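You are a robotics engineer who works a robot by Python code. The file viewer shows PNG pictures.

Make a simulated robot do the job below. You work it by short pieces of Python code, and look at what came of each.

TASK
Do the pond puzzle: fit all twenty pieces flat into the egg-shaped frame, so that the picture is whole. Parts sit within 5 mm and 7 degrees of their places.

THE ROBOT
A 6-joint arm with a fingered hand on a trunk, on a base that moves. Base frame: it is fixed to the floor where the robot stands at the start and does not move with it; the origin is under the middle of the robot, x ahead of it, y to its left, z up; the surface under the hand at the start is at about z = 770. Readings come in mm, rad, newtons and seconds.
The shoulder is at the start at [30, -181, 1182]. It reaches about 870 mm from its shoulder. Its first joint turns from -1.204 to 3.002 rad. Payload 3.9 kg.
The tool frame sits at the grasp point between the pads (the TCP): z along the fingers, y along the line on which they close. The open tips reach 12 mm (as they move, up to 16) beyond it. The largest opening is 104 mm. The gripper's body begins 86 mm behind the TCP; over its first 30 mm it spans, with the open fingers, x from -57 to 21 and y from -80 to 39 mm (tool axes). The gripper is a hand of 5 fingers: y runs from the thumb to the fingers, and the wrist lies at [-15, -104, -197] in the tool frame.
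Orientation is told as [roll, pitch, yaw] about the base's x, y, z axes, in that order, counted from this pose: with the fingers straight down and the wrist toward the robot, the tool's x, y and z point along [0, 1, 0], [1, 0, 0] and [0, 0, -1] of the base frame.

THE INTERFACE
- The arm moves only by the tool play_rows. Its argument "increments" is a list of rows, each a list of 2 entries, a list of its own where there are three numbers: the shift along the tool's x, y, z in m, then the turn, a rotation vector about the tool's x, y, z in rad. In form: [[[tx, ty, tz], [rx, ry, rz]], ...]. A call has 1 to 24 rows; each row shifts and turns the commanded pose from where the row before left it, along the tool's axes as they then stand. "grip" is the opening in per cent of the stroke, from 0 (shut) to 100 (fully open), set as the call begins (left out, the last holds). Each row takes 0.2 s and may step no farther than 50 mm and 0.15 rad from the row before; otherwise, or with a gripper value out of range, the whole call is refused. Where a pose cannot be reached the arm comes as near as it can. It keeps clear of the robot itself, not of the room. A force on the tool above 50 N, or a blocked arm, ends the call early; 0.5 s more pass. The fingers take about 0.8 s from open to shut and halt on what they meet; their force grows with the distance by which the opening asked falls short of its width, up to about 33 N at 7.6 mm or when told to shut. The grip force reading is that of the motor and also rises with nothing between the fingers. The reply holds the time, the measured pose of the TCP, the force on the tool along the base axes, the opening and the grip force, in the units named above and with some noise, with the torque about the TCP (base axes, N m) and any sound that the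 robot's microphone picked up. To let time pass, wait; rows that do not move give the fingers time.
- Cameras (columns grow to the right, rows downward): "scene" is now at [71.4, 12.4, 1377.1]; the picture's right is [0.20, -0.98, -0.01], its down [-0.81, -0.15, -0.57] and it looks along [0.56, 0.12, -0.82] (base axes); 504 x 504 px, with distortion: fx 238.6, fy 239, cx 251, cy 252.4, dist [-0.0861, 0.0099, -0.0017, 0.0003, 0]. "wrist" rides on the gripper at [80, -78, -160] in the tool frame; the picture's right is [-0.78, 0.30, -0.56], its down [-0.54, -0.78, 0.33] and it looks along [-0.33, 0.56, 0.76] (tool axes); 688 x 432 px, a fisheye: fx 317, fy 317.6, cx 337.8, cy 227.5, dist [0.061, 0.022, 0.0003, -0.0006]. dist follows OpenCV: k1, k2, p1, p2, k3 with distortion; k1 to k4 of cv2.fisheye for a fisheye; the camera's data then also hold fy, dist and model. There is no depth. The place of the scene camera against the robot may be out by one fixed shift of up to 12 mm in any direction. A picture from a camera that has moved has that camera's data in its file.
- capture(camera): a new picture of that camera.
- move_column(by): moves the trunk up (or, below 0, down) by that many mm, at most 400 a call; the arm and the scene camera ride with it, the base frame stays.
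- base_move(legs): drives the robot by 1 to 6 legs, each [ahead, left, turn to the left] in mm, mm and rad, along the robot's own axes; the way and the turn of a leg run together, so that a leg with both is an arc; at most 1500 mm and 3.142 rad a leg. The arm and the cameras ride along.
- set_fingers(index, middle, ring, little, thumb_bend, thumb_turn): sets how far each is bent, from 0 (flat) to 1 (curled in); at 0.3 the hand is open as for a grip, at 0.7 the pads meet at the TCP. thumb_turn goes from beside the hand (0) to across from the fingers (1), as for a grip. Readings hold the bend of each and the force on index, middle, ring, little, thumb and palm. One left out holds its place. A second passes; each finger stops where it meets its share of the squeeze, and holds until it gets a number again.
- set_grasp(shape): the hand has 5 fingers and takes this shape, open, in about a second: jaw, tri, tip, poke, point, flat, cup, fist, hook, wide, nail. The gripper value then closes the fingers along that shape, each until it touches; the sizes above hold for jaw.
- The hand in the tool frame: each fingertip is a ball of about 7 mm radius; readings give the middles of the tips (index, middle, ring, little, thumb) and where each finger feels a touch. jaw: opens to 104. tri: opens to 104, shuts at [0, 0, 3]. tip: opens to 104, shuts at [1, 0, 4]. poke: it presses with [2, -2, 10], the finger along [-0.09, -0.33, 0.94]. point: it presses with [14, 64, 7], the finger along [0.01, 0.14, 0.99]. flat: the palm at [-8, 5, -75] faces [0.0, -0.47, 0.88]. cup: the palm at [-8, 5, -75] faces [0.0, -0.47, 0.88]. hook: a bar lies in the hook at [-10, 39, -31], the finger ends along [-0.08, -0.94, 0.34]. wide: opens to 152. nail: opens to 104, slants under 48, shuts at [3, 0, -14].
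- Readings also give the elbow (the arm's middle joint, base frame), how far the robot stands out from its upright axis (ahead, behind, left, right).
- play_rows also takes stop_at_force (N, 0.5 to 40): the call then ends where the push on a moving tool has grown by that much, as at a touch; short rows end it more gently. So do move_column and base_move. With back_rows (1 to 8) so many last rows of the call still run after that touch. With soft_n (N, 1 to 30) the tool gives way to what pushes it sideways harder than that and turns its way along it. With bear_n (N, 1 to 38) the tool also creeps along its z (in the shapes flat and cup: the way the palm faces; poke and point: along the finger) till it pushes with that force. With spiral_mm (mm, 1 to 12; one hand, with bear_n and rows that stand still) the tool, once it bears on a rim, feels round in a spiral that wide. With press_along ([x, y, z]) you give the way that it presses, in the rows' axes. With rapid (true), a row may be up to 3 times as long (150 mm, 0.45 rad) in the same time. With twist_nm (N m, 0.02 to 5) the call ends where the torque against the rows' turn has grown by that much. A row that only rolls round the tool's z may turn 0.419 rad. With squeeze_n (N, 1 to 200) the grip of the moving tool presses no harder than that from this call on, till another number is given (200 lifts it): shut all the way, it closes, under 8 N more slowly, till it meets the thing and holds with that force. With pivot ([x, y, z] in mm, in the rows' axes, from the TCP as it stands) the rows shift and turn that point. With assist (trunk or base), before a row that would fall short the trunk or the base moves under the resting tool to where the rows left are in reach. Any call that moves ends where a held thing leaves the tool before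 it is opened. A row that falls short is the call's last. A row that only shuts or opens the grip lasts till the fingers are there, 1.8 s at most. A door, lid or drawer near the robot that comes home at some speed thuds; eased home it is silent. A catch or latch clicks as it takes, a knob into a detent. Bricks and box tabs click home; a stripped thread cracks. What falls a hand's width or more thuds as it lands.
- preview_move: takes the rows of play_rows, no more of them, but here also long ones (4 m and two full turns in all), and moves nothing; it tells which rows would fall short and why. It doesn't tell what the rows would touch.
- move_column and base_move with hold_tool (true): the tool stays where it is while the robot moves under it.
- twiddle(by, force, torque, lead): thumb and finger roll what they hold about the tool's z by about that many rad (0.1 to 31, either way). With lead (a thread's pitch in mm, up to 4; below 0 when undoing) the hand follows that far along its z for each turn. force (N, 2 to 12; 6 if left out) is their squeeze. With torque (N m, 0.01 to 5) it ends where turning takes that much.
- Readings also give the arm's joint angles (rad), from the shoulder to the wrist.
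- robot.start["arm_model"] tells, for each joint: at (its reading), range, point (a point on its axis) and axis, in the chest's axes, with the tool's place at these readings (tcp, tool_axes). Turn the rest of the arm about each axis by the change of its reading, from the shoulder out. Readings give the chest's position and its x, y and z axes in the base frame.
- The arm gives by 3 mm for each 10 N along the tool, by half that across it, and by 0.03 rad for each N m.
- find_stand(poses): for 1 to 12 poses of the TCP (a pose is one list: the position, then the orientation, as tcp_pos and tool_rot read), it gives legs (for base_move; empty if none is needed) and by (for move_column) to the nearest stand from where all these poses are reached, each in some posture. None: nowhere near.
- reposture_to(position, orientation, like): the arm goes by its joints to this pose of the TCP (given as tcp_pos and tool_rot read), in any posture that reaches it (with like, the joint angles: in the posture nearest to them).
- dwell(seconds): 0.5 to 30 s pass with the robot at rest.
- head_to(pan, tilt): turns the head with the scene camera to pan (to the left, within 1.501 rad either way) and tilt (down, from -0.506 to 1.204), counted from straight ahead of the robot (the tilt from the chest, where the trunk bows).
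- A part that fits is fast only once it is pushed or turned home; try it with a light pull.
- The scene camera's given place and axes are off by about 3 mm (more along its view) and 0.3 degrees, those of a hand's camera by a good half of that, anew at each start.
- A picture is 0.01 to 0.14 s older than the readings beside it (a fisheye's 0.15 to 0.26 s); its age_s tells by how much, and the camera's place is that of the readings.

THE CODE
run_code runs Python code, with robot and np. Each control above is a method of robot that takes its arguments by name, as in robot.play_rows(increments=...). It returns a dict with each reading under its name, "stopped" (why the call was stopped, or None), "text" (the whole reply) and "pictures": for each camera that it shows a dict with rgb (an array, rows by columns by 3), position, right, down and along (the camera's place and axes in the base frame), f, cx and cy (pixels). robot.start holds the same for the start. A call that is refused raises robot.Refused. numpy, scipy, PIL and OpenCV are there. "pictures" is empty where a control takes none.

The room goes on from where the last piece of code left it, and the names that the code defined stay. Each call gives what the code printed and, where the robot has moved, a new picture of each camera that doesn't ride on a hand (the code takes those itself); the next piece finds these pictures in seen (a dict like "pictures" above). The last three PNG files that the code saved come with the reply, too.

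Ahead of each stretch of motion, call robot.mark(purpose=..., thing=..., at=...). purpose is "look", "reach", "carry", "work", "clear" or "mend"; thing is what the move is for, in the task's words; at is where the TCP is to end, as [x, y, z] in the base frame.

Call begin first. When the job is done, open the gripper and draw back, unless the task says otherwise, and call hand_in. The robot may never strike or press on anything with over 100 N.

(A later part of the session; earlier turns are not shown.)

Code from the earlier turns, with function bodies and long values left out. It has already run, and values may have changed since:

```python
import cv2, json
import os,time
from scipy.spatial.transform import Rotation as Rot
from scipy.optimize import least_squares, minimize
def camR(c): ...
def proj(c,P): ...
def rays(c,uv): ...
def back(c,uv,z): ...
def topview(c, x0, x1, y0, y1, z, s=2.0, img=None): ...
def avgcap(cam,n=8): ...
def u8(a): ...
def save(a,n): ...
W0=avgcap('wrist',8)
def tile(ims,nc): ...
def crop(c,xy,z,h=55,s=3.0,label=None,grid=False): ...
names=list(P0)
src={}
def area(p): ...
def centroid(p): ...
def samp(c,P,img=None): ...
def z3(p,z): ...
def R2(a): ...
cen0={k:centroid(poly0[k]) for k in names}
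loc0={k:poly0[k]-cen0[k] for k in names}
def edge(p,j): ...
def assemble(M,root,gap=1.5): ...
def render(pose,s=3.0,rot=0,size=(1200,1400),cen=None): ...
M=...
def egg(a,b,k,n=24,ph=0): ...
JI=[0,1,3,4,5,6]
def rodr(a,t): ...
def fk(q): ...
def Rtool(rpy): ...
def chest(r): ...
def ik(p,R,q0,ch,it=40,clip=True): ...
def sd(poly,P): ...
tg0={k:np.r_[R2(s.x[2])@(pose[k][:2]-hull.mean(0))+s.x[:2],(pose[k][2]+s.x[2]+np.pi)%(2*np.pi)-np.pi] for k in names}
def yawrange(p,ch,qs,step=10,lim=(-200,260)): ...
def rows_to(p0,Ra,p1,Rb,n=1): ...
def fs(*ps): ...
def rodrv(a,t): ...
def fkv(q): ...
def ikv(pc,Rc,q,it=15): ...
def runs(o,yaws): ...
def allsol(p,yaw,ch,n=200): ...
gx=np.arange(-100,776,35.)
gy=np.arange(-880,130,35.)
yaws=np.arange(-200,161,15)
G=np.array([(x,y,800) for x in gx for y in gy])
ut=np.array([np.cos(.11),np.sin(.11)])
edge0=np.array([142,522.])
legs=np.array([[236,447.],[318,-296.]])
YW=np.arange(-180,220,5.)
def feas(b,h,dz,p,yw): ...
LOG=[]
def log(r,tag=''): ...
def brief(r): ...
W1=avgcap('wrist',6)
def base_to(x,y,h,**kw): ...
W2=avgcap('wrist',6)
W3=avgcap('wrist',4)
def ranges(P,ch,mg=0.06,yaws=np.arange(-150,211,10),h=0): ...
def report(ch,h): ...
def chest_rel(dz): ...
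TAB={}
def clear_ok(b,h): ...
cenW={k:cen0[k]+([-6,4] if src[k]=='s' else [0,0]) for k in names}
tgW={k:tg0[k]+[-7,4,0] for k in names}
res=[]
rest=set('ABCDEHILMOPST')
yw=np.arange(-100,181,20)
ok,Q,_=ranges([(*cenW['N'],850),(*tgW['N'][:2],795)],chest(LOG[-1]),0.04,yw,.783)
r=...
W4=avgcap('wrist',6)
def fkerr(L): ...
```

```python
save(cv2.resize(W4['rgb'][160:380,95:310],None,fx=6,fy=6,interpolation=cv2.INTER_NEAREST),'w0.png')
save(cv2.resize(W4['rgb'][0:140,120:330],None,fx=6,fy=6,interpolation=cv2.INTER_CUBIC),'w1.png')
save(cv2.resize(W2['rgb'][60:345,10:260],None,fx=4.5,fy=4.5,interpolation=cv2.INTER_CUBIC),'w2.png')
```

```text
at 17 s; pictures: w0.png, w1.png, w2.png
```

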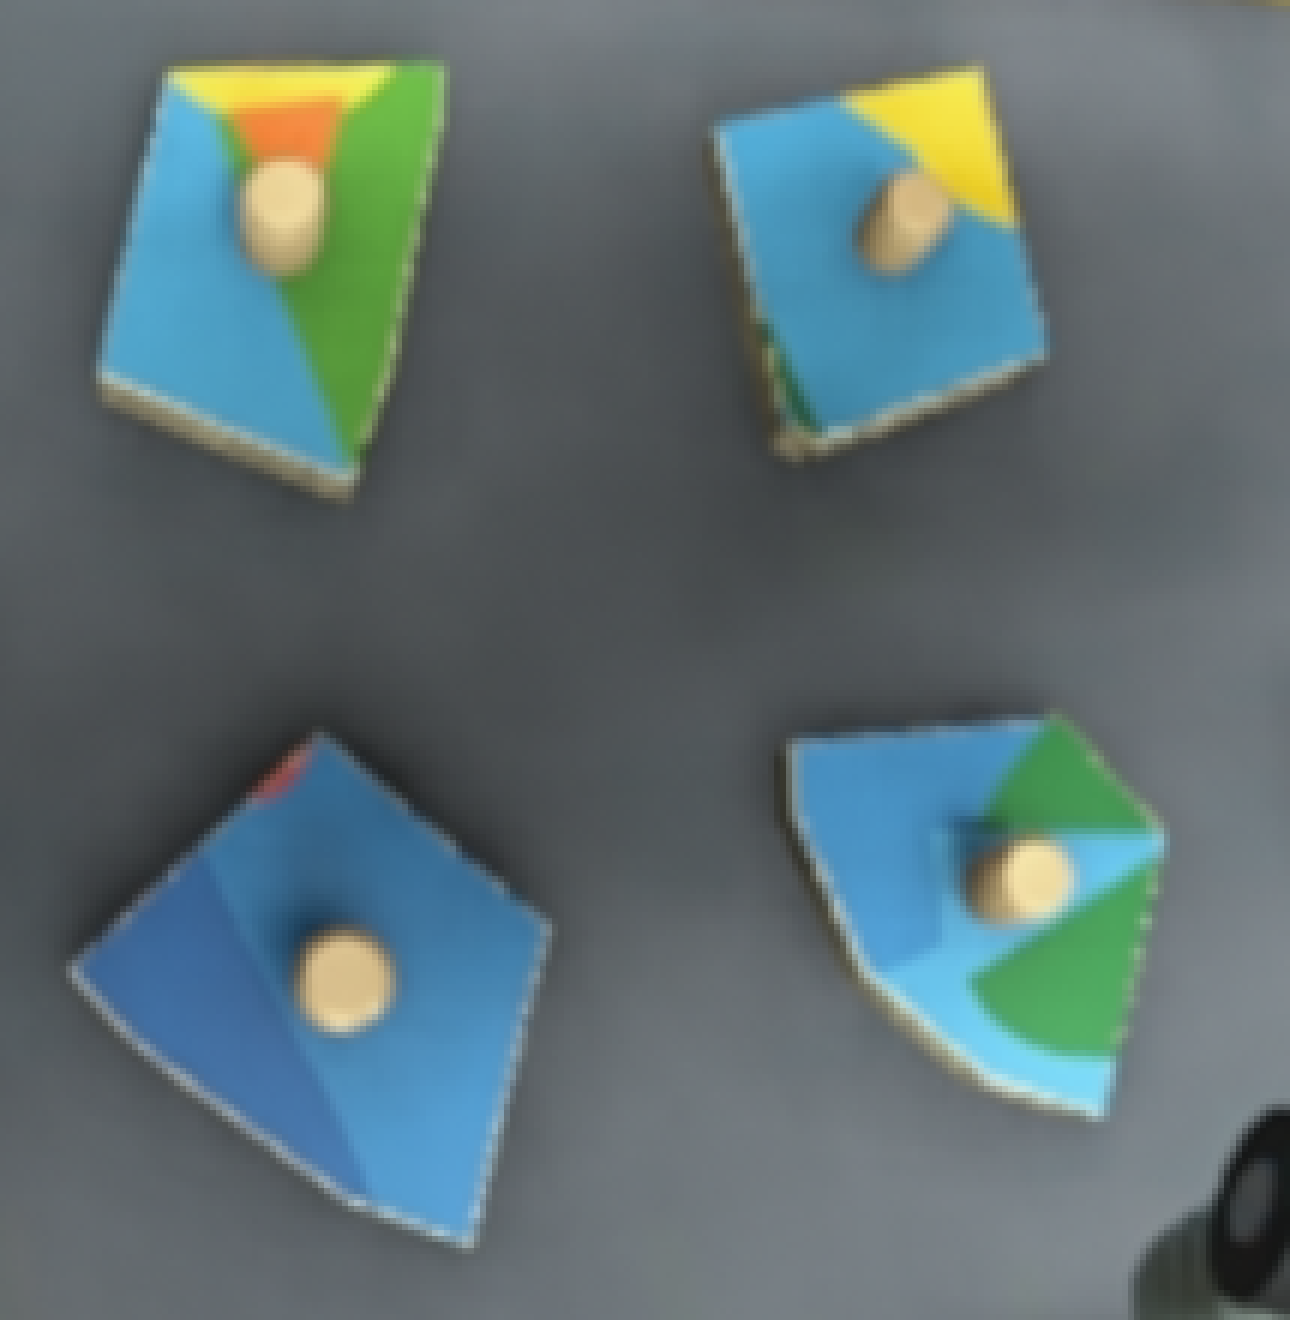

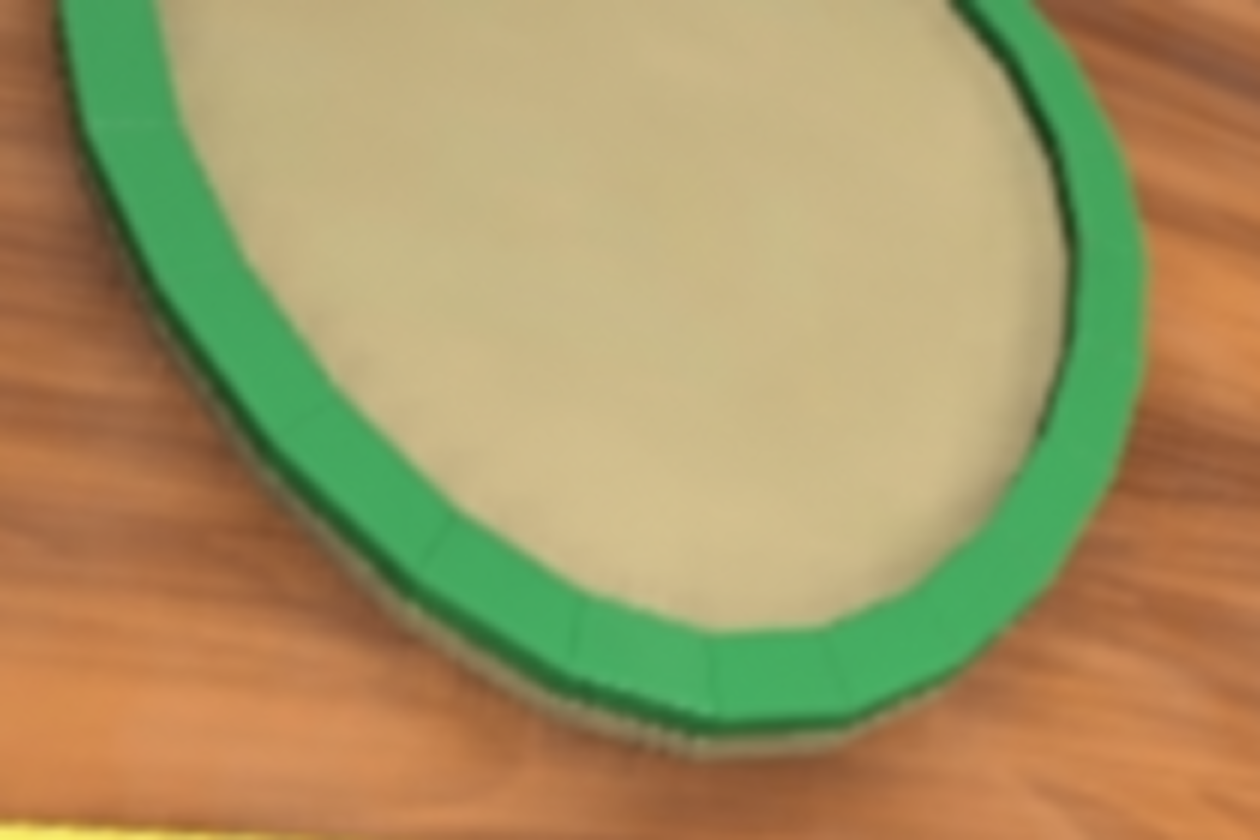

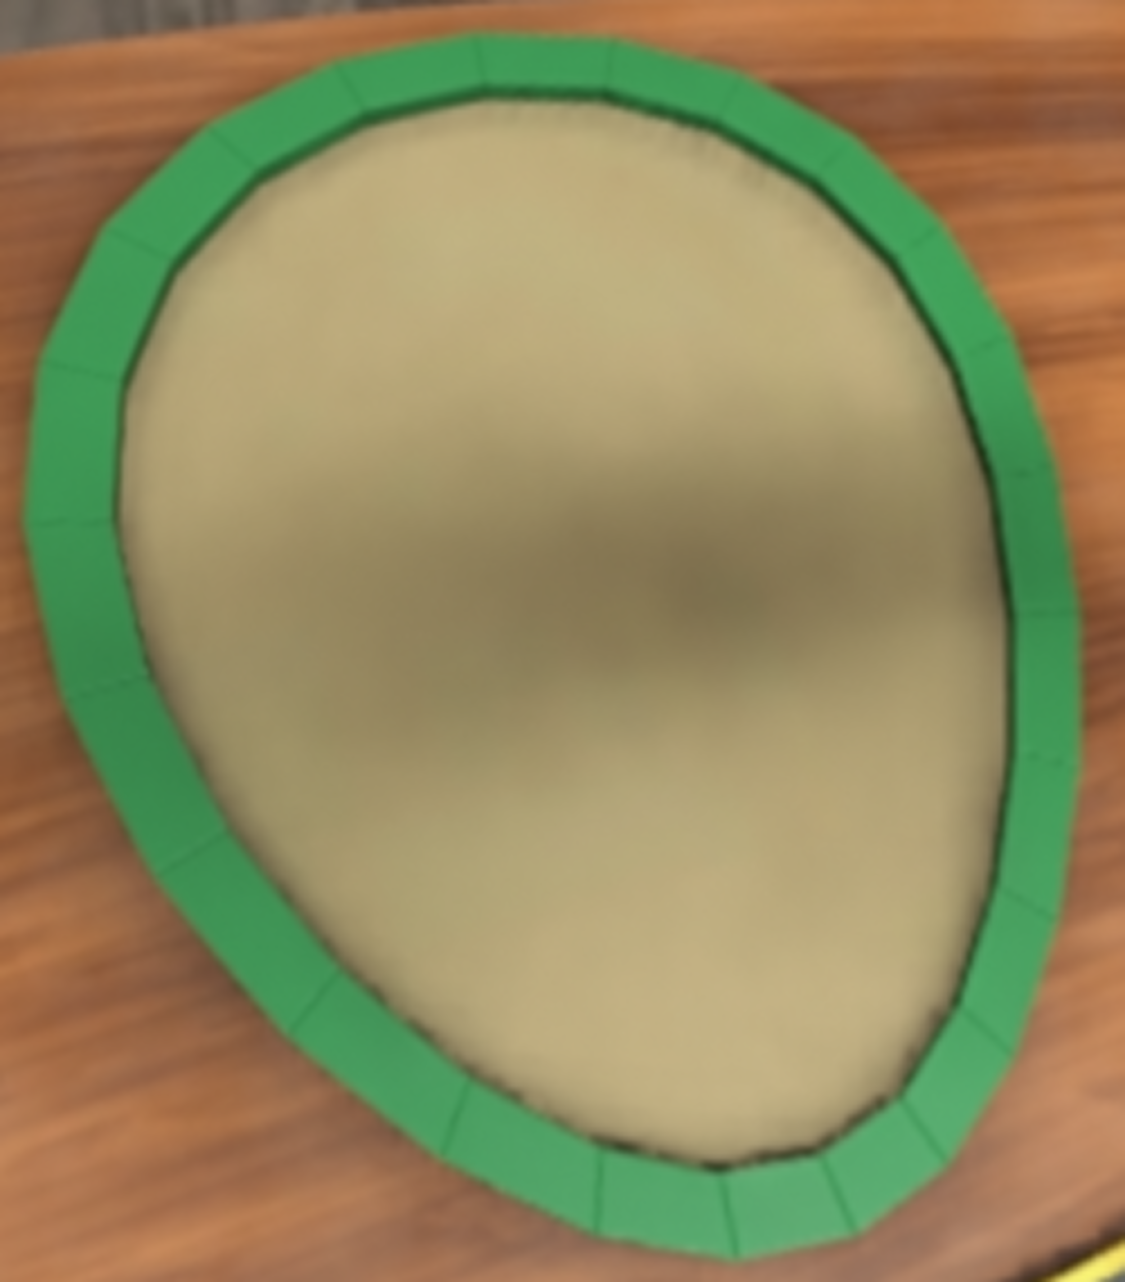

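```python
FR0=np.array([370.5-7,337.5+4,-1.46]); EG0=np.array([171.8,123.3,0.197])
# traced polygons in puzzle coordinates
tp={k:((loc0[k]@R2(tg0[k][2]).T+tg0[k][:2])-[370.5,337.5])@R2(-1.46) for k in names}
IX={k:i for i,k in enumerate(names)}
M2=M+['A2-L1','C0-K0']
def res_seed(x):
    S=x.reshape(-1,2); r=[]
    for m in M2:
        u,v=m.split('-'); i,j=IX[u[0]],IX[v[0]]; n=S[j]-S[i]; n=n/np.linalg.norm(n); c=(S[i]+S[j])/2
        for w,sg in((u,1),(v,-1)):
            wt=0.3 if w[0] in'AC' else 1
            r+=[wt*((p-c)@n*sg+0.75) for p in edge(tp[w[0]],int(w[1]))]
    return np.r_[r,0.01*(x-x0)]
x0=np.array([centroid(tp[k]) for k in names]).ravel()
s=least_squares(res_seed,x0); print(np.sqrt(np.mean(s.fun[:-40]**2)),np.abs(s.fun[:-40]).max()); SE0=s.x.reshape(-1,2); print((SE0-x0.reshape(-1,2)).round(1).T)
def lines(SE,EG,dr=None):
    # returns function tables: egg edge normals/offsets
    ev=egg(*EG[:3])
    if dr is not None: ev=ev*(1+dr/np.linalg.norm(ev,axis=1))[:,None]
    t=np.roll(ev,-1,0)-ev; t/=np.linalg.norm(t,axis=1,keepdims=True); en=np.stack([t[:,1],-t[:,0]],1); ec=(en*ev).sum(1)
    D=SE[None]-SE[:,None]; L=np.linalg.norm(D,axis=2)+np.eye(20); N=D/L[...,None]; C=(N*(SE[None]+SE[:,None])/2).sum(-1)
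    N=np.concatenate([N,np.tile(en,(20,1,1))],1); C=np.concatenate([C,np.tile(ec,(20,1))],1)
    return N,C,en,ec   # piece i, line j (0..19 neighbour, 20..43 egg edge)
def clipcell(N,C,skip=-1):
    P=[np.array(p,float) for p in((-400,-400),(400,-400),(400,400),(-400,400))]; ids=[-1]*4
    for j in range(len(C)):
        if j==skip: continue
        d=[p@N[j]-C[j] for p in P]
        if max(d)<=0: continue
        Q=[];qi=[]
        for a in range(len(P)):
            b=(a+1)%len(P)
            if d[a]<=0: Q.append(P[a]); qi.append(ids[a])
            if (d[a]<=0)!=(d[b]<=0):
                Q.append(P[a]+(P[b]-P[a])*d[a]/(d[a]-d[b])); qi.append(j if d[a]<=0 else ids[a])
        P,ids=Q,qi
    return np.array(P),ids
def cells(SE,EG,d,df,dr=None):
    N,C,en,ec=lines(SE,EG,dr); off=np.r_[np.full(20,d),np.full(24,df)]
    return {k:clipcell(N[i],C[i]-off,i) for i,k in enumerate(names)}
CL=cells(SE0,EG0,0.75,2.0)
o=np.full((900,1200,3),30,np.uint8)
for k in names:
    for P,col in((tp[k],(255,255,0)),(CL[k][0],(0,255,255))):
        cv2.polylines(o,[((P*[3.3,-3.3]+[600,450])*16).astype(np.int32)],True,col,1,cv2.LINE_AA,4)
    cv2.putText(o,k,tuple((centroid(tp[k])*[3.3,-3.3]+[600,450]).astype(int)),0,1,(255,255,255),2)
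cv2.polylines(o,[((egg(*EG0)*[3.3,-3.3]+[600,450])*16).astype(np.int32)],True,(0,255,0),1,cv2.LINE_AA,4)
save(o,'a1.png')
```

```text
0.5247900502574603 1.561559433699188
[[ 0.2  1.5  0.7 -0.2 -1.2  0.5  0.6  1.   1.4  0.6  0.4  0.6  3.2 -1.2  0.9  2.2  2.4  0.1 -1.5 -0.7]
 [-0.5 -0.5 -1.3 -0.7  0.2 -0.1  0.5 -1.1 -0.5  0.6 -1.6 -0.5  0.8 -0.4 -0.4 -0.2 -1.2  0.4 -1.1 -0.4]]
at 17 s; pictures: a1.png
```

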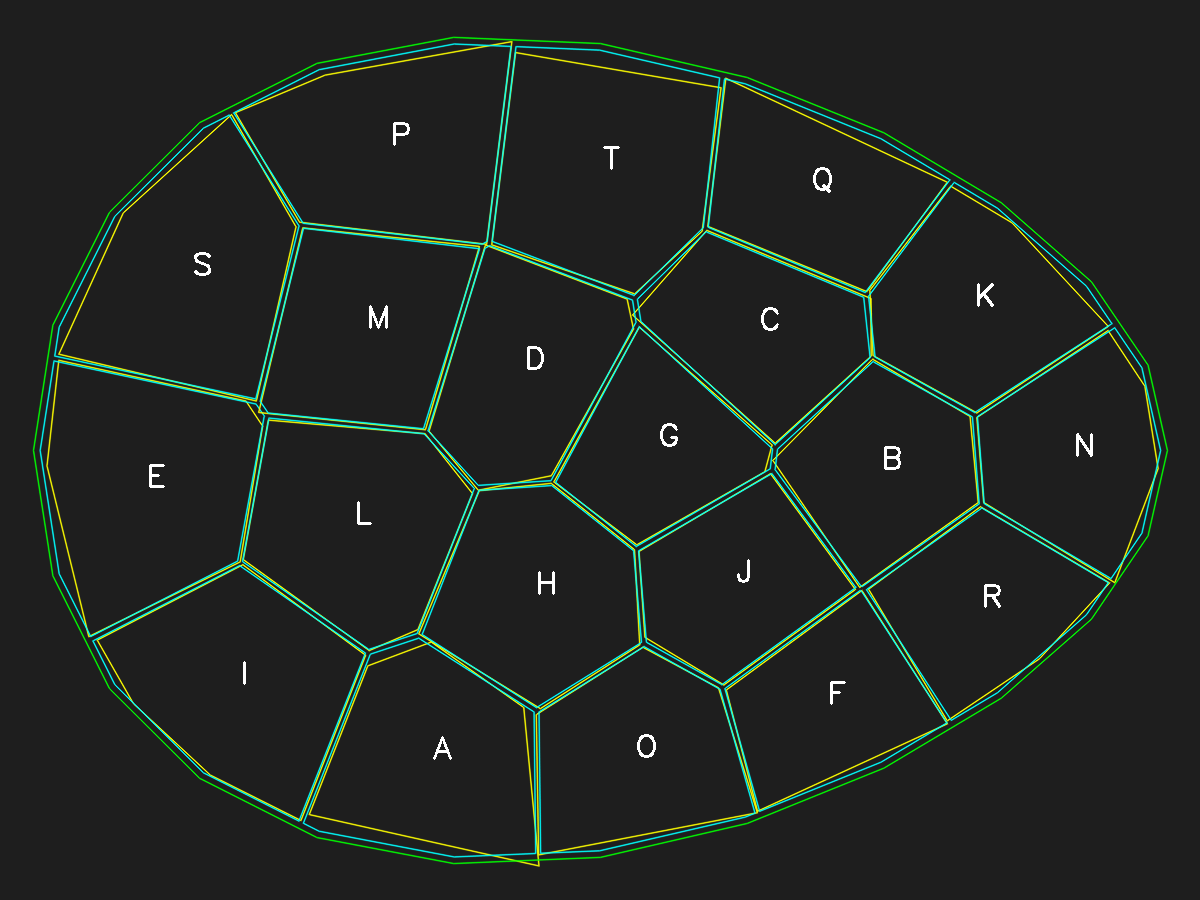

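```python
from scipy.special import ndtr
CREF={k:centroid(CL[k][0]) for k in names}
MASK_OPEN=np.array([(668,395),(700,372),(750,352),(830,326),(890,326),(960,378),(1170,548),(1376,578),(1376,864),(975,864),(975,817),(928,807),(878,732),(868,677),(810,707),(745,733),(700,747),(675,774),(600,792),(560,772),(560,728),(598,683),(640,673),(683,628),(718,563),(778,513),(800,485),(760,485),(710,465),(668,432)])/2
def mkmask(poly):
    m=np.zeros((432,688),np.uint8); cv2.fillPoly(m,[np.round(poly).astype(np.int32)],1); return cv2.dilate(m,np.ones((5,5),np.uint8))
mOPEN=mkmask(MASK_OPEN)
WOOD=np.array([.70,.59,.41]); WOOD/=np.linalg.norm(WOOD)
PB=np.linalg.svd(WOOD[None])[2][1:].T
class G_: pass
MD=G_(); MD.SE=SE0.copy(); MD.EG=EG0.copy(); MD.d=1.0; MD.df=2.5; MD.fr=FR0.copy(); MD.zr=779.; MD.wr=22.; MD.hr=5.; MD.zt=779.; MD.zb=778.; MD.zp=781.; MD.he=np.zeros(6); MD.th=8.; MD.kh=19.; MD.kr=6.5; MD.dr=np.zeros(24)
# piece states: list of poses; every picture says in which state each piece is
ST={}
for k in names:
    th=-1.46-tg0[k][2]; c=cenW[k]+R2(th)@(CREF[k]-centroid(tp[k]))
    ST[k+'0']=np.r_[c,th]
def zof(s): return (MD.zb if s[0] in 'ABC' else MD.zt) if s[1]=='0' else MD.zp
def camfix(v,he=None,dv=None):
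    he=MD.he if he is None else he; dv=v['dv'] if dv is None else dv
    e=he+dv; R=camR(v); Rn=cv2.Rodrigues(e[3:]*1e-3)[0]@R
    c=dict(v); c['position']=v['position']+R.T@e[:3]; c['right'],c['down'],c['along']=Rn
    return c
def prep(v,mask,states,frame='f'):
    v['mask']=mask; v['states']=list(states); v['dv']=np.zeros(6); v['img2']=(v['rgb'].astype(np.float32)@PB).astype(np.float32); v['rgb']=v['rgb'].astype(np.float32)
    vv,uu=np.mgrid[:432,:688]; v['mask']=mask|(np.hypot(uu-338,vv-227)>372)|(uu<2)|(uu>685)|(vv<2)|(vv>429)
    return v
def pose3(st,z):
    R=np.eye(3);R[:2,:2]=R2(st[2]); return R,np.r_[st[:2],z]
def hullmask(m,uv,val=1):
    cv2.fillConvexPoly(m,np.round(cv2.convexHull(uv.astype(np.float32))[:,0]*8).astype(np.int32),val,8,3)
ANG=np.linspace(0,2*np.pi,16,endpoint=False); CIRC=np.stack([np.cos(ANG),np.sin(ANG)],1)
def knobpts(R,t,r=None): 
    r=MD.kr+1 if r is None else r
    return np.r_[z3(CIRC*r,0),z3(CIRC*r,MD.kh+.5)]@R.T+t
TT=np.arange(-5,5.51,.5); SIG=0.85
def mktemp(R=2.6):
    t0=np.arange(-R,R+.01,.1); ws=[.5,1,1.5,2.2,3,4,9]
    Qs=[];par=[];Ps=[]
    for a in t0:
        for w in ws:
            B=np.stack([ndtr(-(TT-a)/SIG),ndtr((TT-a-w)/SIG)],1)
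            Pi=np.linalg.solve(B.T@B+np.diag([1e-6,.02]),B.T); Ps.append(Pi); par.append((a,w)); Qs.append(np.linalg.cholesky(B.T@B+np.diag([1e-6,.02])).T@Pi)
    return np.array(Qs,np.float32),np.array(Ps),np.array(par)
TQ,TP,TPAR=mktemp()
def profiles(img,uv,n,mask,half=1.5):
    tg=np.stack([-n[:,1],n[:,0]],1); ss=np.linspace(-half,half,5)
    g=(uv[:,None,None]+n[:,None,None]*TT[None,:,None,None]+tg[:,None,None]*ss[None,None,:,None]).astype(np.float32)
    gx_=g[...,0].reshape(len(uv),-1);gy_=g[...,1].reshape(len(uv),-1)
    pr=cv2.remap(img,gx_,gy_,cv2.INTER_LINEAR).reshape(len(uv),len(TT),5,-1).mean(2)
    bad=cv2.remap(mask.astype(np.uint8),gx_,gy_,cv2.INTER_NEAREST,borderValue=1).reshape(len(uv),len(TT),5)[:,2:-3].any((1,2))
    return pr,bad
def fitprof(pr):
    a=np.einsum('kbt,ntc->nkbc',TQ,pr.astype(np.float32),optimize=True); sc=(a*a).sum((2,3)); j=sc.argmax(1)
    tot=(pr*pr).sum((1,2)); r=np.maximum(tot-sc.max(1),0); co=np.einsum('nbt,ntc->nbc',TP[j],pr)
    s2=sc.reshape(len(pr),-1,7).max(2); j0=j//7
    far=np.abs(np.arange(s2.shape[1])[None]-j0[:,None])>=5
    mg=s2.max(1)-np.where(far,s2,-1e9).max(1)
    sig=0.5*np.sqrt((r/len(TT)/2+1.0)*4/np.maximum(mg,1e-3))
    return TPAR[j,0],sig,np.linalg.norm(co[:,0],axis=1),TPAR[j,1]
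def edgesamples(P,ids,step=2.5,end=2.5):
    pts=[];tg=[];li=[]
    for a in range(len(P)):
        p,q=P[a],P[(a+1)%len(P)]; L=np.linalg.norm(q-p)
        if L<2*end+.5: continue
        n=max(1,int((L-2*end)/step)+1)
        for s in (np.linspace(end,L-end,n) if n>1 else [L/2]): pts.append(p+(q-p)*s/L); tg.append((q-p)/L); li.append(ids[a])
    return np.array(pts),np.array(tg),np.array(li)
def imgnormals(c,Pw,Tw,Nw):
    uv=proj(c,Pw); t=proj(c,Pw+Tw*.5)-uv; o=(proj(c,Pw+Nw*.5)-uv)*2
    n=np.stack([t[:,1],-t[:,0]],1); n/=np.linalg.norm(n,axis=1,keepdims=True); s=(n*o).sum(1); n*=np.sign(s)[:,None]
    return uv,n,np.abs(s)
def infront(c,t): 
    d=t-c['position']; return d@c['along']/np.linalg.norm(d)>0.3
def meas_piece(v,c,k,R,t,mask,step=2.5):
    P,ids=CL[k]; p,tg,li=edgesamples(P-CREF[k],ids,step)
    Pw=z3(p,0)@R.T+t; Tw=z3(tg,0)@R.T; Nw=z3(np.stack([tg[:,1],-tg[:,0]],1),0)@R.T
    uv,n,sc=imgnormals(c,Pw,Tw,Nw)
    pr,bad=profiles(v['img2'],uv,n,mask)
    t0,sig,con,w=fitprof(pr)
    ok=~bad&(con>22)&(sig<.35)&(np.abs(t0)<2.5)&(sc>.35)
    return dict(uv=(uv+n*t0[:,None])[ok],li=li[ok],w=(sc/np.hypot(sig,.15))[ok],sc=sc[ok],t0=t0[ok],p=p[ok])
def fullmask(v,c):
    m=v['mask'].astype(np.uint8).copy()
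    for s in v['states']:
        R,t=pose3(ST[s],zof(s))
        if infront(c,t): hullmask(m,proj(c,knobpts(R,t)))
    if v.get('held') is not None:
        k,R,t=v['held']; P=CL[k][0]-CREF[k]; P=P*(1+1.5/np.linalg.norm(P,axis=1))[:,None]
        hullmask(m,proj(c,np.r_[z3(P,0),z3(P,-MD.th)]@R.T+t))
    return m
def rimpoly(off):
    _,_,en,ec=lines(MD.SE,MD.EG,MD.dr); return clipcell(en,ec+off)
def meas_frame(v,c,mask):
    out=[];R,t=pose3(MD.fr,MD.zr)
    mask=mask.copy()
    for side,off in((0,0.),(1,MD.wr)):
        P,ids=rimpoly(off); p,tg,li=edgesamples(P,ids,3.5,3)
        Pw=z3(p,0)@R.T+t; Tw=z3(tg,0)@R.T; Nw=z3(np.stack([tg[:,1],-tg[:,0]],1),0)@R.T*(1 if side else -1)
        uv,n,sc=imgnormals(c,Pw,Tw,Nw)
        wall=((proj(c,Pw-[0,0,MD.hr])-uv)*n).sum(1)
        pr,bad=profiles(v['img2'],uv,n,mask); t0,sig,con,w=fitprof(pr)
        d=Pw-c['position']; fr_=(d@c['along'])/np.linalg.norm(d,axis=1)>.3
        ok=~bad&fr_&(con>22)&(sig<.35)&(np.abs(t0)<2.5)&(sc>.35)&(wall<-0.2)
        if side==0:
            for s in v['states']:
                if s[1]!='0':
                    Rp,tp_=pose3(ST[s],0); ok&=sd(CL[s[0]][0]-CREF[s[0]],((Pw-tp_)@Rp)[:,:2])>7
        out.append(dict(uv=(uv+n*t0[:,None])[ok],li=li[ok],w=(sc/np.hypot(sig,.15))[ok],sc=sc[ok],t0=t0[ok],side=side))
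    return out
def measure(v):
    c=camfix(v); m=fullmask(v,c); v['m']={}
    for s in v['states']:
        R,t=pose3(ST[s],zof(s))
        if not infront(c,t): continue
        r=meas_piece(v,c,s[0],R,t,m)
        if len(r['uv'])>=6: v['m'][s]=r
    for r in meas_frame(v,c,m):
        if len(r['uv'])>=4: v['m']['#%d'%r['side']]=r
    c0=dict(v); c0['right'],c0['down'],c0['along']=np.eye(3)
    for r in v['m'].values(): r['ray']=rays(c0,r['uv'])
def overlay(v,box=None,s=2,held=None,dots=True):
    c=camfix(v); x0,y0,x1,y1=box or (0,0,688,432)
    o=u8(cv2.resize(v['rgb'][y0:y1,x0:x1],None,fx=s,fy=s,interpolation=cv2.INTER_CUBIC)).copy()
    def f(uv): return (((uv-[x0,y0]+.5)*s-.5)*16).astype(np.int32)
    def dense(P): return np.concatenate([np.linspace(P[i],P[(i+1)%len(P)],5)[:-1] for i in range(len(P))])
    def pl(P,col): cv2.polylines(o,[f(proj(c,dense(P)))],True,col,1,cv2.LINE_AA,4)
    for st_ in v['states']:
        R,t=pose3(ST[st_],zof(st_))
        if infront(c,t): pl(z3(CL[st_[0]][0]-CREF[st_[0]],0)@R.T+t,(255,0,255)); pl(z3(CIRC*MD.kr,MD.kh)@R.T+t,(255,0,0))
    R,t=pose3(MD.fr,MD.zr)
    if infront(c,t):
        for off in(0,MD.wr): pl(z3(rimpoly(off)[0],0)@R.T+t,(255,0,255))
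    ms=list(v.get('m',{}).values())
    if v.get('held') is not None:
        k,R,t=v['held']; pl(z3(CL[k][0]-CREF[k],0)@R.T+t,(255,255,255)); pl(z3(CIRC*MD.kr,MD.kh)@R.T+t,(255,0,0))
        if 'hm' in v: ms.append(v['hm'])
    if dots:
        for r in ms:
            for q in f(r['uv']): cv2.circle(o,tuple(int(a) for a in q),20,(0,0,0),-1,cv2.LINE_AA,4)
    return o
VIEWS=[prep(w,mOPEN,[k+'0' for k in names]) for w in(W0,W1,W2,W3,W4)]
CL=cells(MD.SE,MD.EG,MD.d,MD.df)
t0=time.time()
for v in VIEWS: measure(v); print({s:len(r['uv']) for s,r in v['m'].items()})
print(time.time()-t0)
save(overlay(W0,(0,0,400,432),3),'w0.png'); save(overlay(W1,(0,0,450,432),3),'w1.png')
```

```text
{'B0': 37, 'D0': 48, 'E0': 47, 'F0': 50, 'G0': 56, 'H0': 58, 'I0': 52, 'J0': 52, 'K0': 69, 'L0': 45, 'M0': 42, 'N0': 61, 'O0': 37, 'P0': 32, 'R0': 68, 'S0': 48, 'T0': 11}
{'A0': 35, 'B0': 50, 'C0': 15, 'F0': 52, 'G0': 28, 'H0': 9, 'I0': 59, 'J0': 20, 'K0': 48, 'L0': 8, 'M0': 50, 'N0': 41, 'Q0': 37, '#0': 16, '#1': 9}
{'A0': 9, 'G0': 54, 'J0': 10, 'M0': 29, '#1': 70}
{'A0': 16, 'B0': 45, 'F0': 34, 'G0': 23, 'H0': 20, 'J0': 29, 'M0': 61, 'Q0': 34, '#0': 13, '#1': 69}
{'A0': 12, 'B0': 11, 'E0': 14, 'F0': 9, 'H0': 13, 'I0': 25, 'J0': 30, 'K0': 20, 'M0': 70, 'N0': 61, 'O0': 15, 'Q0': 64, 'R0': 56, 'S0': 16, '#0': 78, '#1': 31}
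0.6163759231567383
at 17 s; pictures: w0.png, w1.png
```

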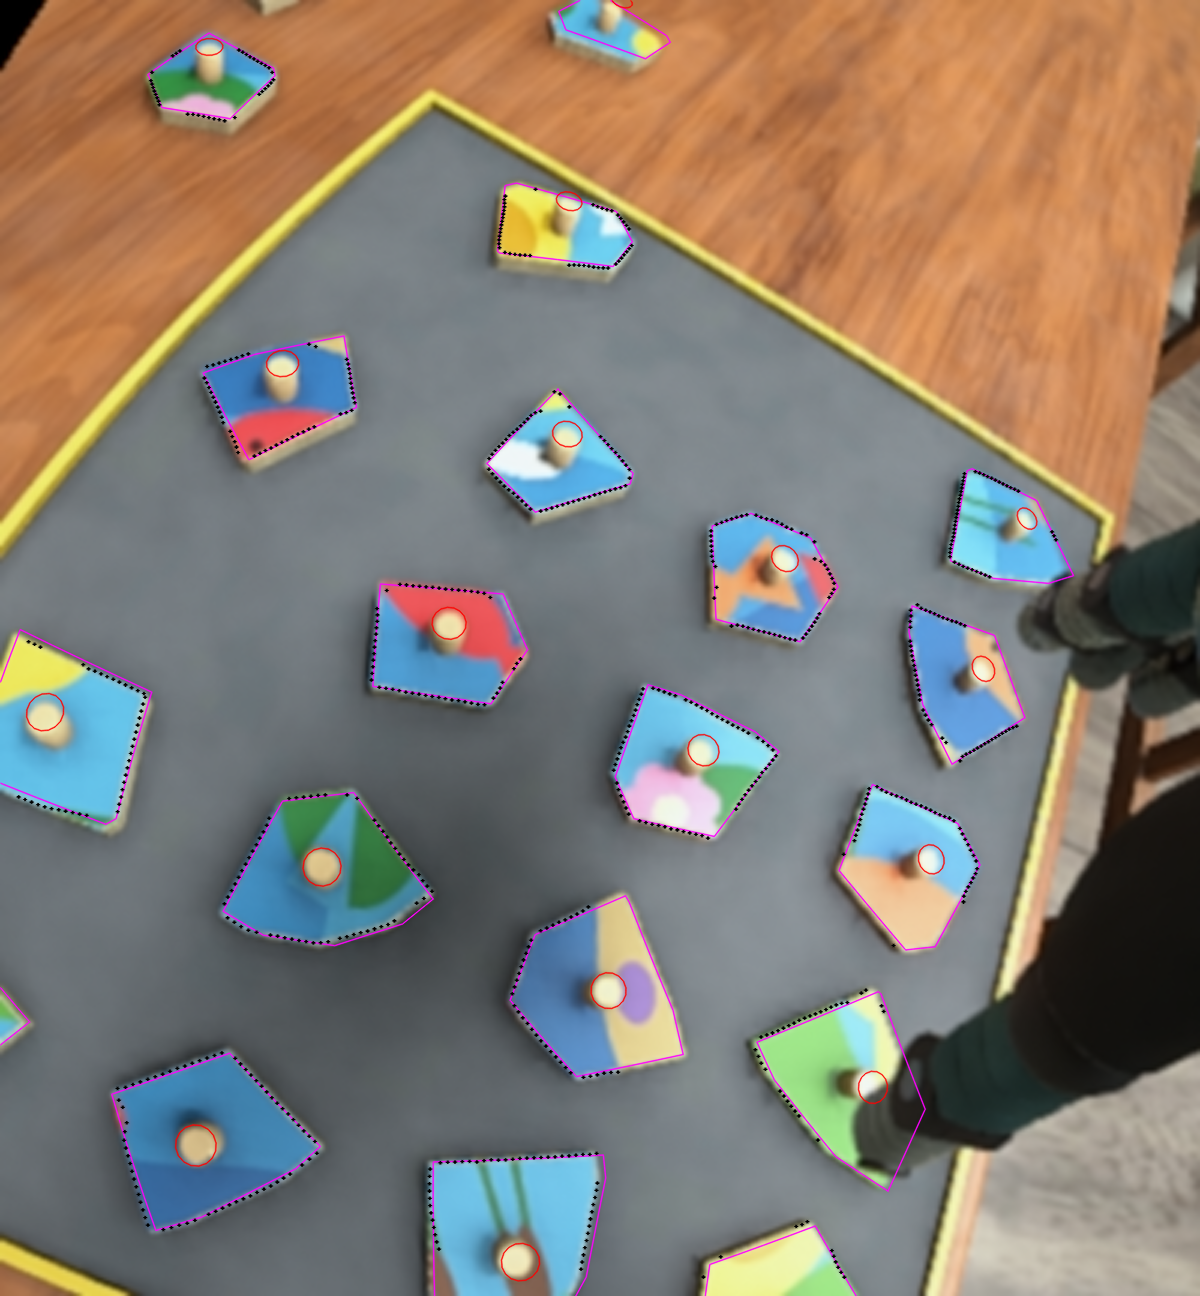

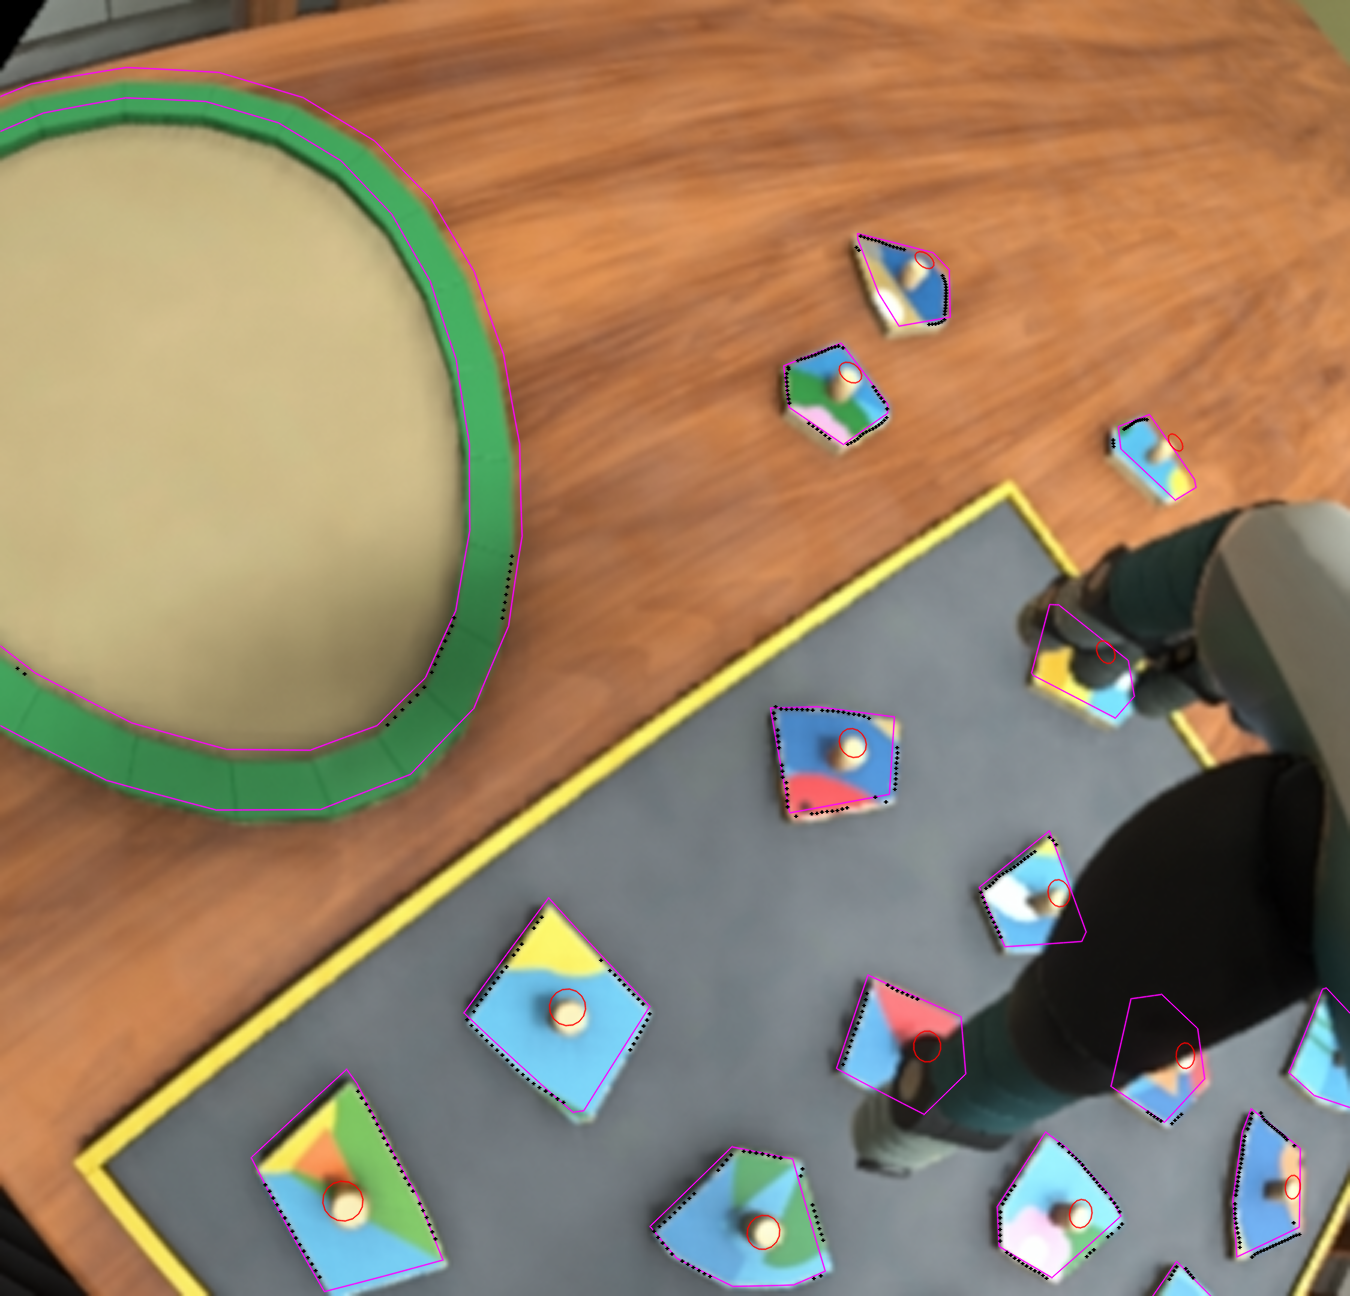

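```python
import scipy.sparse as sp
GL=[('SE',40,20.),('EG',3,None),('d',1,5),('df',1,5),('zr',1,10),('wr',1,5),('zt',1,10),('zb',1,10),('zp',1,10),('he',6,None),('dr',24,0.02),('fr',3,None)]
GSIG={'EG':[20,20,.2],'he':[2,2,2,4,4,4],'fr':[30,30,.3]}
GP0={n:np.array(getattr(MD,n),float).ravel().copy() for n,_,_ in GL}
DVS=np.array([.15,.15,.15,.4,.4,.4])
def ba(views,it=4,fix=(),verbose=True,dvs=None):
    dvs=DVS if dvs is None else dvs
    sts=sorted({s for v in views for s in v['m'] if s[0]!='#'}); si={s:i for i,s in enumerate(sts)}
    ray=[];vi=[];sx=[];pi=[];li=[];w=[];zi=[];sc=[]
    for a,v in enumerate(views):
        for s,r in v['m'].items():
            n=len(r['uv']); ray.append(r['ray']); vi+=[a]*n; w.append(r['w']); sc.append(r['sc'])
            if s[0]=='#': sx+=[len(sts)]*n; pi+=[20+r['side']]*n; li.append(r['li']+20); zi+=[3]*n
            else: sx+=[si[s]]*n; pi+=[IX[s[0]]]*n; li.append(r['li']); zi+=[(1 if s[0] in'ABC' else 0) if s[1]=='0' else 2]*n
    ray=np.concatenate(ray);w=np.concatenate(w);li=np.concatenate(li);sc=np.concatenate(sc);vi,sx,pi,zi=map(np.array,(vi,sx,pi,zi))
    RV=np.array([camR(v) for v in views]);PV=np.array([v['position'] for v in views])
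    cref=np.array([CREF[k] for k in names]+[[0,0]]*2)[pi]
    g=np.concatenate([np.array(getattr(MD,n),float).ravel() for n,_,_ in GL]); g0=np.concatenate([GP0[n] for n,_,_ in GL])
    gs=np.concatenate([np.full(m,1e-5) if n in fix else (np.array(GSIG[n],float) if s is None else np.full(m,s)) for n,m,s in GL])
    sl={};o=0
    for n,m,_ in GL: sl[n]=slice(o,o+m); o+=m
    for n in fix: g0[sl[n]]=g[sl[n]]
    S=np.array([ST[s] for s in sts]);S00=S.copy();D=np.array([v['dv'] for v in views])
    def f(g,S,D):
        N,C,en,ec=lines(g[sl['SE']].reshape(-1,2),g[sl['EG']],g[sl['dr']])
        C=C-np.r_[np.full(20,g[sl['d']][0]),np.full(24,g[sl['df']][0])]
        N=np.concatenate([N,N[:2]]);C=np.concatenate([C,[np.r_[np.zeros(20),ec],np.r_[np.zeros(20),ec+g[sl['wr']][0]]]])
        e=D+g[sl['he']]; Rn=Rot.from_rotvec(e[:,3:]*1e-3).as_matrix()@RV; pos=PV+np.einsum('nji,nj->ni',RV,e[:,:3])
        d=np.einsum('nj,nji->ni',ray,Rn[vi]); z=np.array([g[sl[n]][0] for n in('zt','zb','zp','zr')])[zi]
        SS=np.vstack([S,g[sl['fr']]]); p=pos[vi]
        q=p[:,:2]+d[:,:2]*((z-p[:,2])/d[:,2])[:,None]-SS[sx,:2]; cs,sn=np.cos(SS[:,2])[sx],np.sin(SS[:,2])[sx]
        l=np.stack([q[:,0]*cs+q[:,1]*sn,-q[:,0]*sn+q[:,1]*cs],1)+cref
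        return (l*N[pi,li]).sum(1)-C[pi,li]
    n=len(w);ar=np.arange(n)
    for _ in range(it):
        r=f(g,S,D); ww=w/np.sqrt(1+(r*w/2)**2); Jg=np.zeros((n,len(g)))
        for j in range(len(g)):
            if gs[j]>1e-4: x=g.copy();x[j]+=1e-5;Jg[:,j]=(f(x,S,D)-r)/1e-5
        m=sx<len(sts); rr=[];cc=[];vv=[]
        for j in range(3): x=S.copy();x[:,j]+=1e-5; dd=(f(g,x,D)-r)/1e-5; rr.append(ar[m]);cc.append(sx[m]*3+j);vv.append(dd[m])
        for j in range(6): x=D.copy();x[:,j]+=1e-4; dd=(f(g,S,x)-r)/1e-4; rr.append(ar);cc.append(S.size+vi*6+j);vv.append(dd)
        J=sp.hstack([sp.csr_matrix(Jg),sp.csr_matrix((np.concatenate(vv),(np.concatenate(rr),np.concatenate(cc))),shape=(n,S.size+D.size))]).tocsr()
        J=sp.diags(ww*.5)@J; pr=1/np.r_[gs,np.tile([5,5,.15],len(sts)),np.tile(dvs,len(views))]**2
        H=(J.T@J).toarray()+np.diag(pr); b=J.T@(r*ww*.5)+pr*np.r_[g-g0,(S-S00).ravel(),D.ravel()]
        dx=-np.linalg.solve(H,b); g=g+dx[:len(g)]; S=S+dx[len(g):len(g)+S.size].reshape(-1,3); D=D+dx[len(g)+S.size:].reshape(-1,6)
    r=f(g,S,D); cov=np.sqrt(np.diag(np.linalg.inv(H)))
    for nme,m_,_ in GL:
        x=g[sl[nme]]; setattr(MD,nme,x.reshape(-1,2) if nme=='SE' else (float(x[0]) if m_==1 else x))
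    for s in sts: ST[s]=S[si[s]]
    for v,d in zip(views,D): v['dv']=d
    MD.sig={s:cov[len(g)+3*si[s]:len(g)+3*si[s]+3] for s in sts}
    globals()['CL']=cells(MD.SE,MD.EG,MD.d,MD.df,MD.dr)
    if verbose:
        print('n',n,'med px',np.median(np.abs(r*sc)).round(3),'med mm',np.median(np.abs(r)).round(3),'out',(np.abs(r*sc)>.6).mean().round(3))
        print('  '+'; '.join('%s %s+-%s'%(nme,g[sl[nme]].round(3),cov[sl[nme]].round(2)) for nme,m_,_ in GL if m_<10))
    return dict(r=r,vi=vi,pi=pi,li=li,sc=sc,w=w)
MD.fr=FR0+[1,-6,0]
ST['C0'][:2]+=[-5,2];ST['Q0'][:2]+=[-2,0]
for i in range(5):
    for v in VIEWS: measure(v)
    o=ba(VIEWS,3,verbose=i>2)
print([v['dv'].round(2) for v in VIEWS])
save(overlay(W4,(0,0,450,432),3),'w0.png'); save(overlay(W1,(0,0,450,432),3),'w1.png'); save(overlay(W2,(0,0,450,432),3),'w2.png')
```

```text
n 2865 med px 0.12 med mm 0.204 out 0.057
  EG [167.112 120.531   0.219]+-[0.16 0.15 0.  ]; d [1.124]+-[0.12]; df [-1.088]+-[0.51]; zr [783.85]+-[1.88]; wr [19.255]+-[0.13]; zt [783.504]+-[1.87]; zb [775.163]+-[1.92]; zp [781.]+-[10.]; he [ 0.036 -0.183  0.396  2.197 -5.54  -1.391]+-[1.1  0.7  1.43 0.65 0.68 0.75]; fr [363.723 330.845  -1.462]+-[0.49 0.42 0.  ]
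n 2857 med px 0.112 med mm 0.201 out 0.058
  EG [167.108 120.527   0.219]+-[0.16 0.15 0.  ]; d [1.14]+-[0.12]; df [-1.134]+-[0.51]; zr [783.836]+-[1.88]; wr [19.263]+-[0.13]; zt [783.518]+-[1.87]; zb [775.195]+-[1.92]; zp [781.]+-[10.]; he [ 0.028 -0.171  0.391  2.209 -5.562 -1.405]+-[1.1  0.7  1.43 0.65 0.68 0.75]; fr [363.723 330.832  -1.462]+-[0.49 0.42 0.  ]
[array([ 0.14, -0.  , -0.06,  0.68, -0.52, -1.07]), array([-0.33, -0.16,  0.15,  0.15,  0.71, -1.  ]), array([ 0.08,  0.05, -0.06,  0.33, -0.37, -0.5 ]), array([ 0.12,  0.19, -0.11,  0.51, -0.23,  1.19]), array([-0.02, -0.08,  0.08, -1.64,  0.34,  1.36])]
at 17 s; pictures: w0.png, w1.png, w2.png
```

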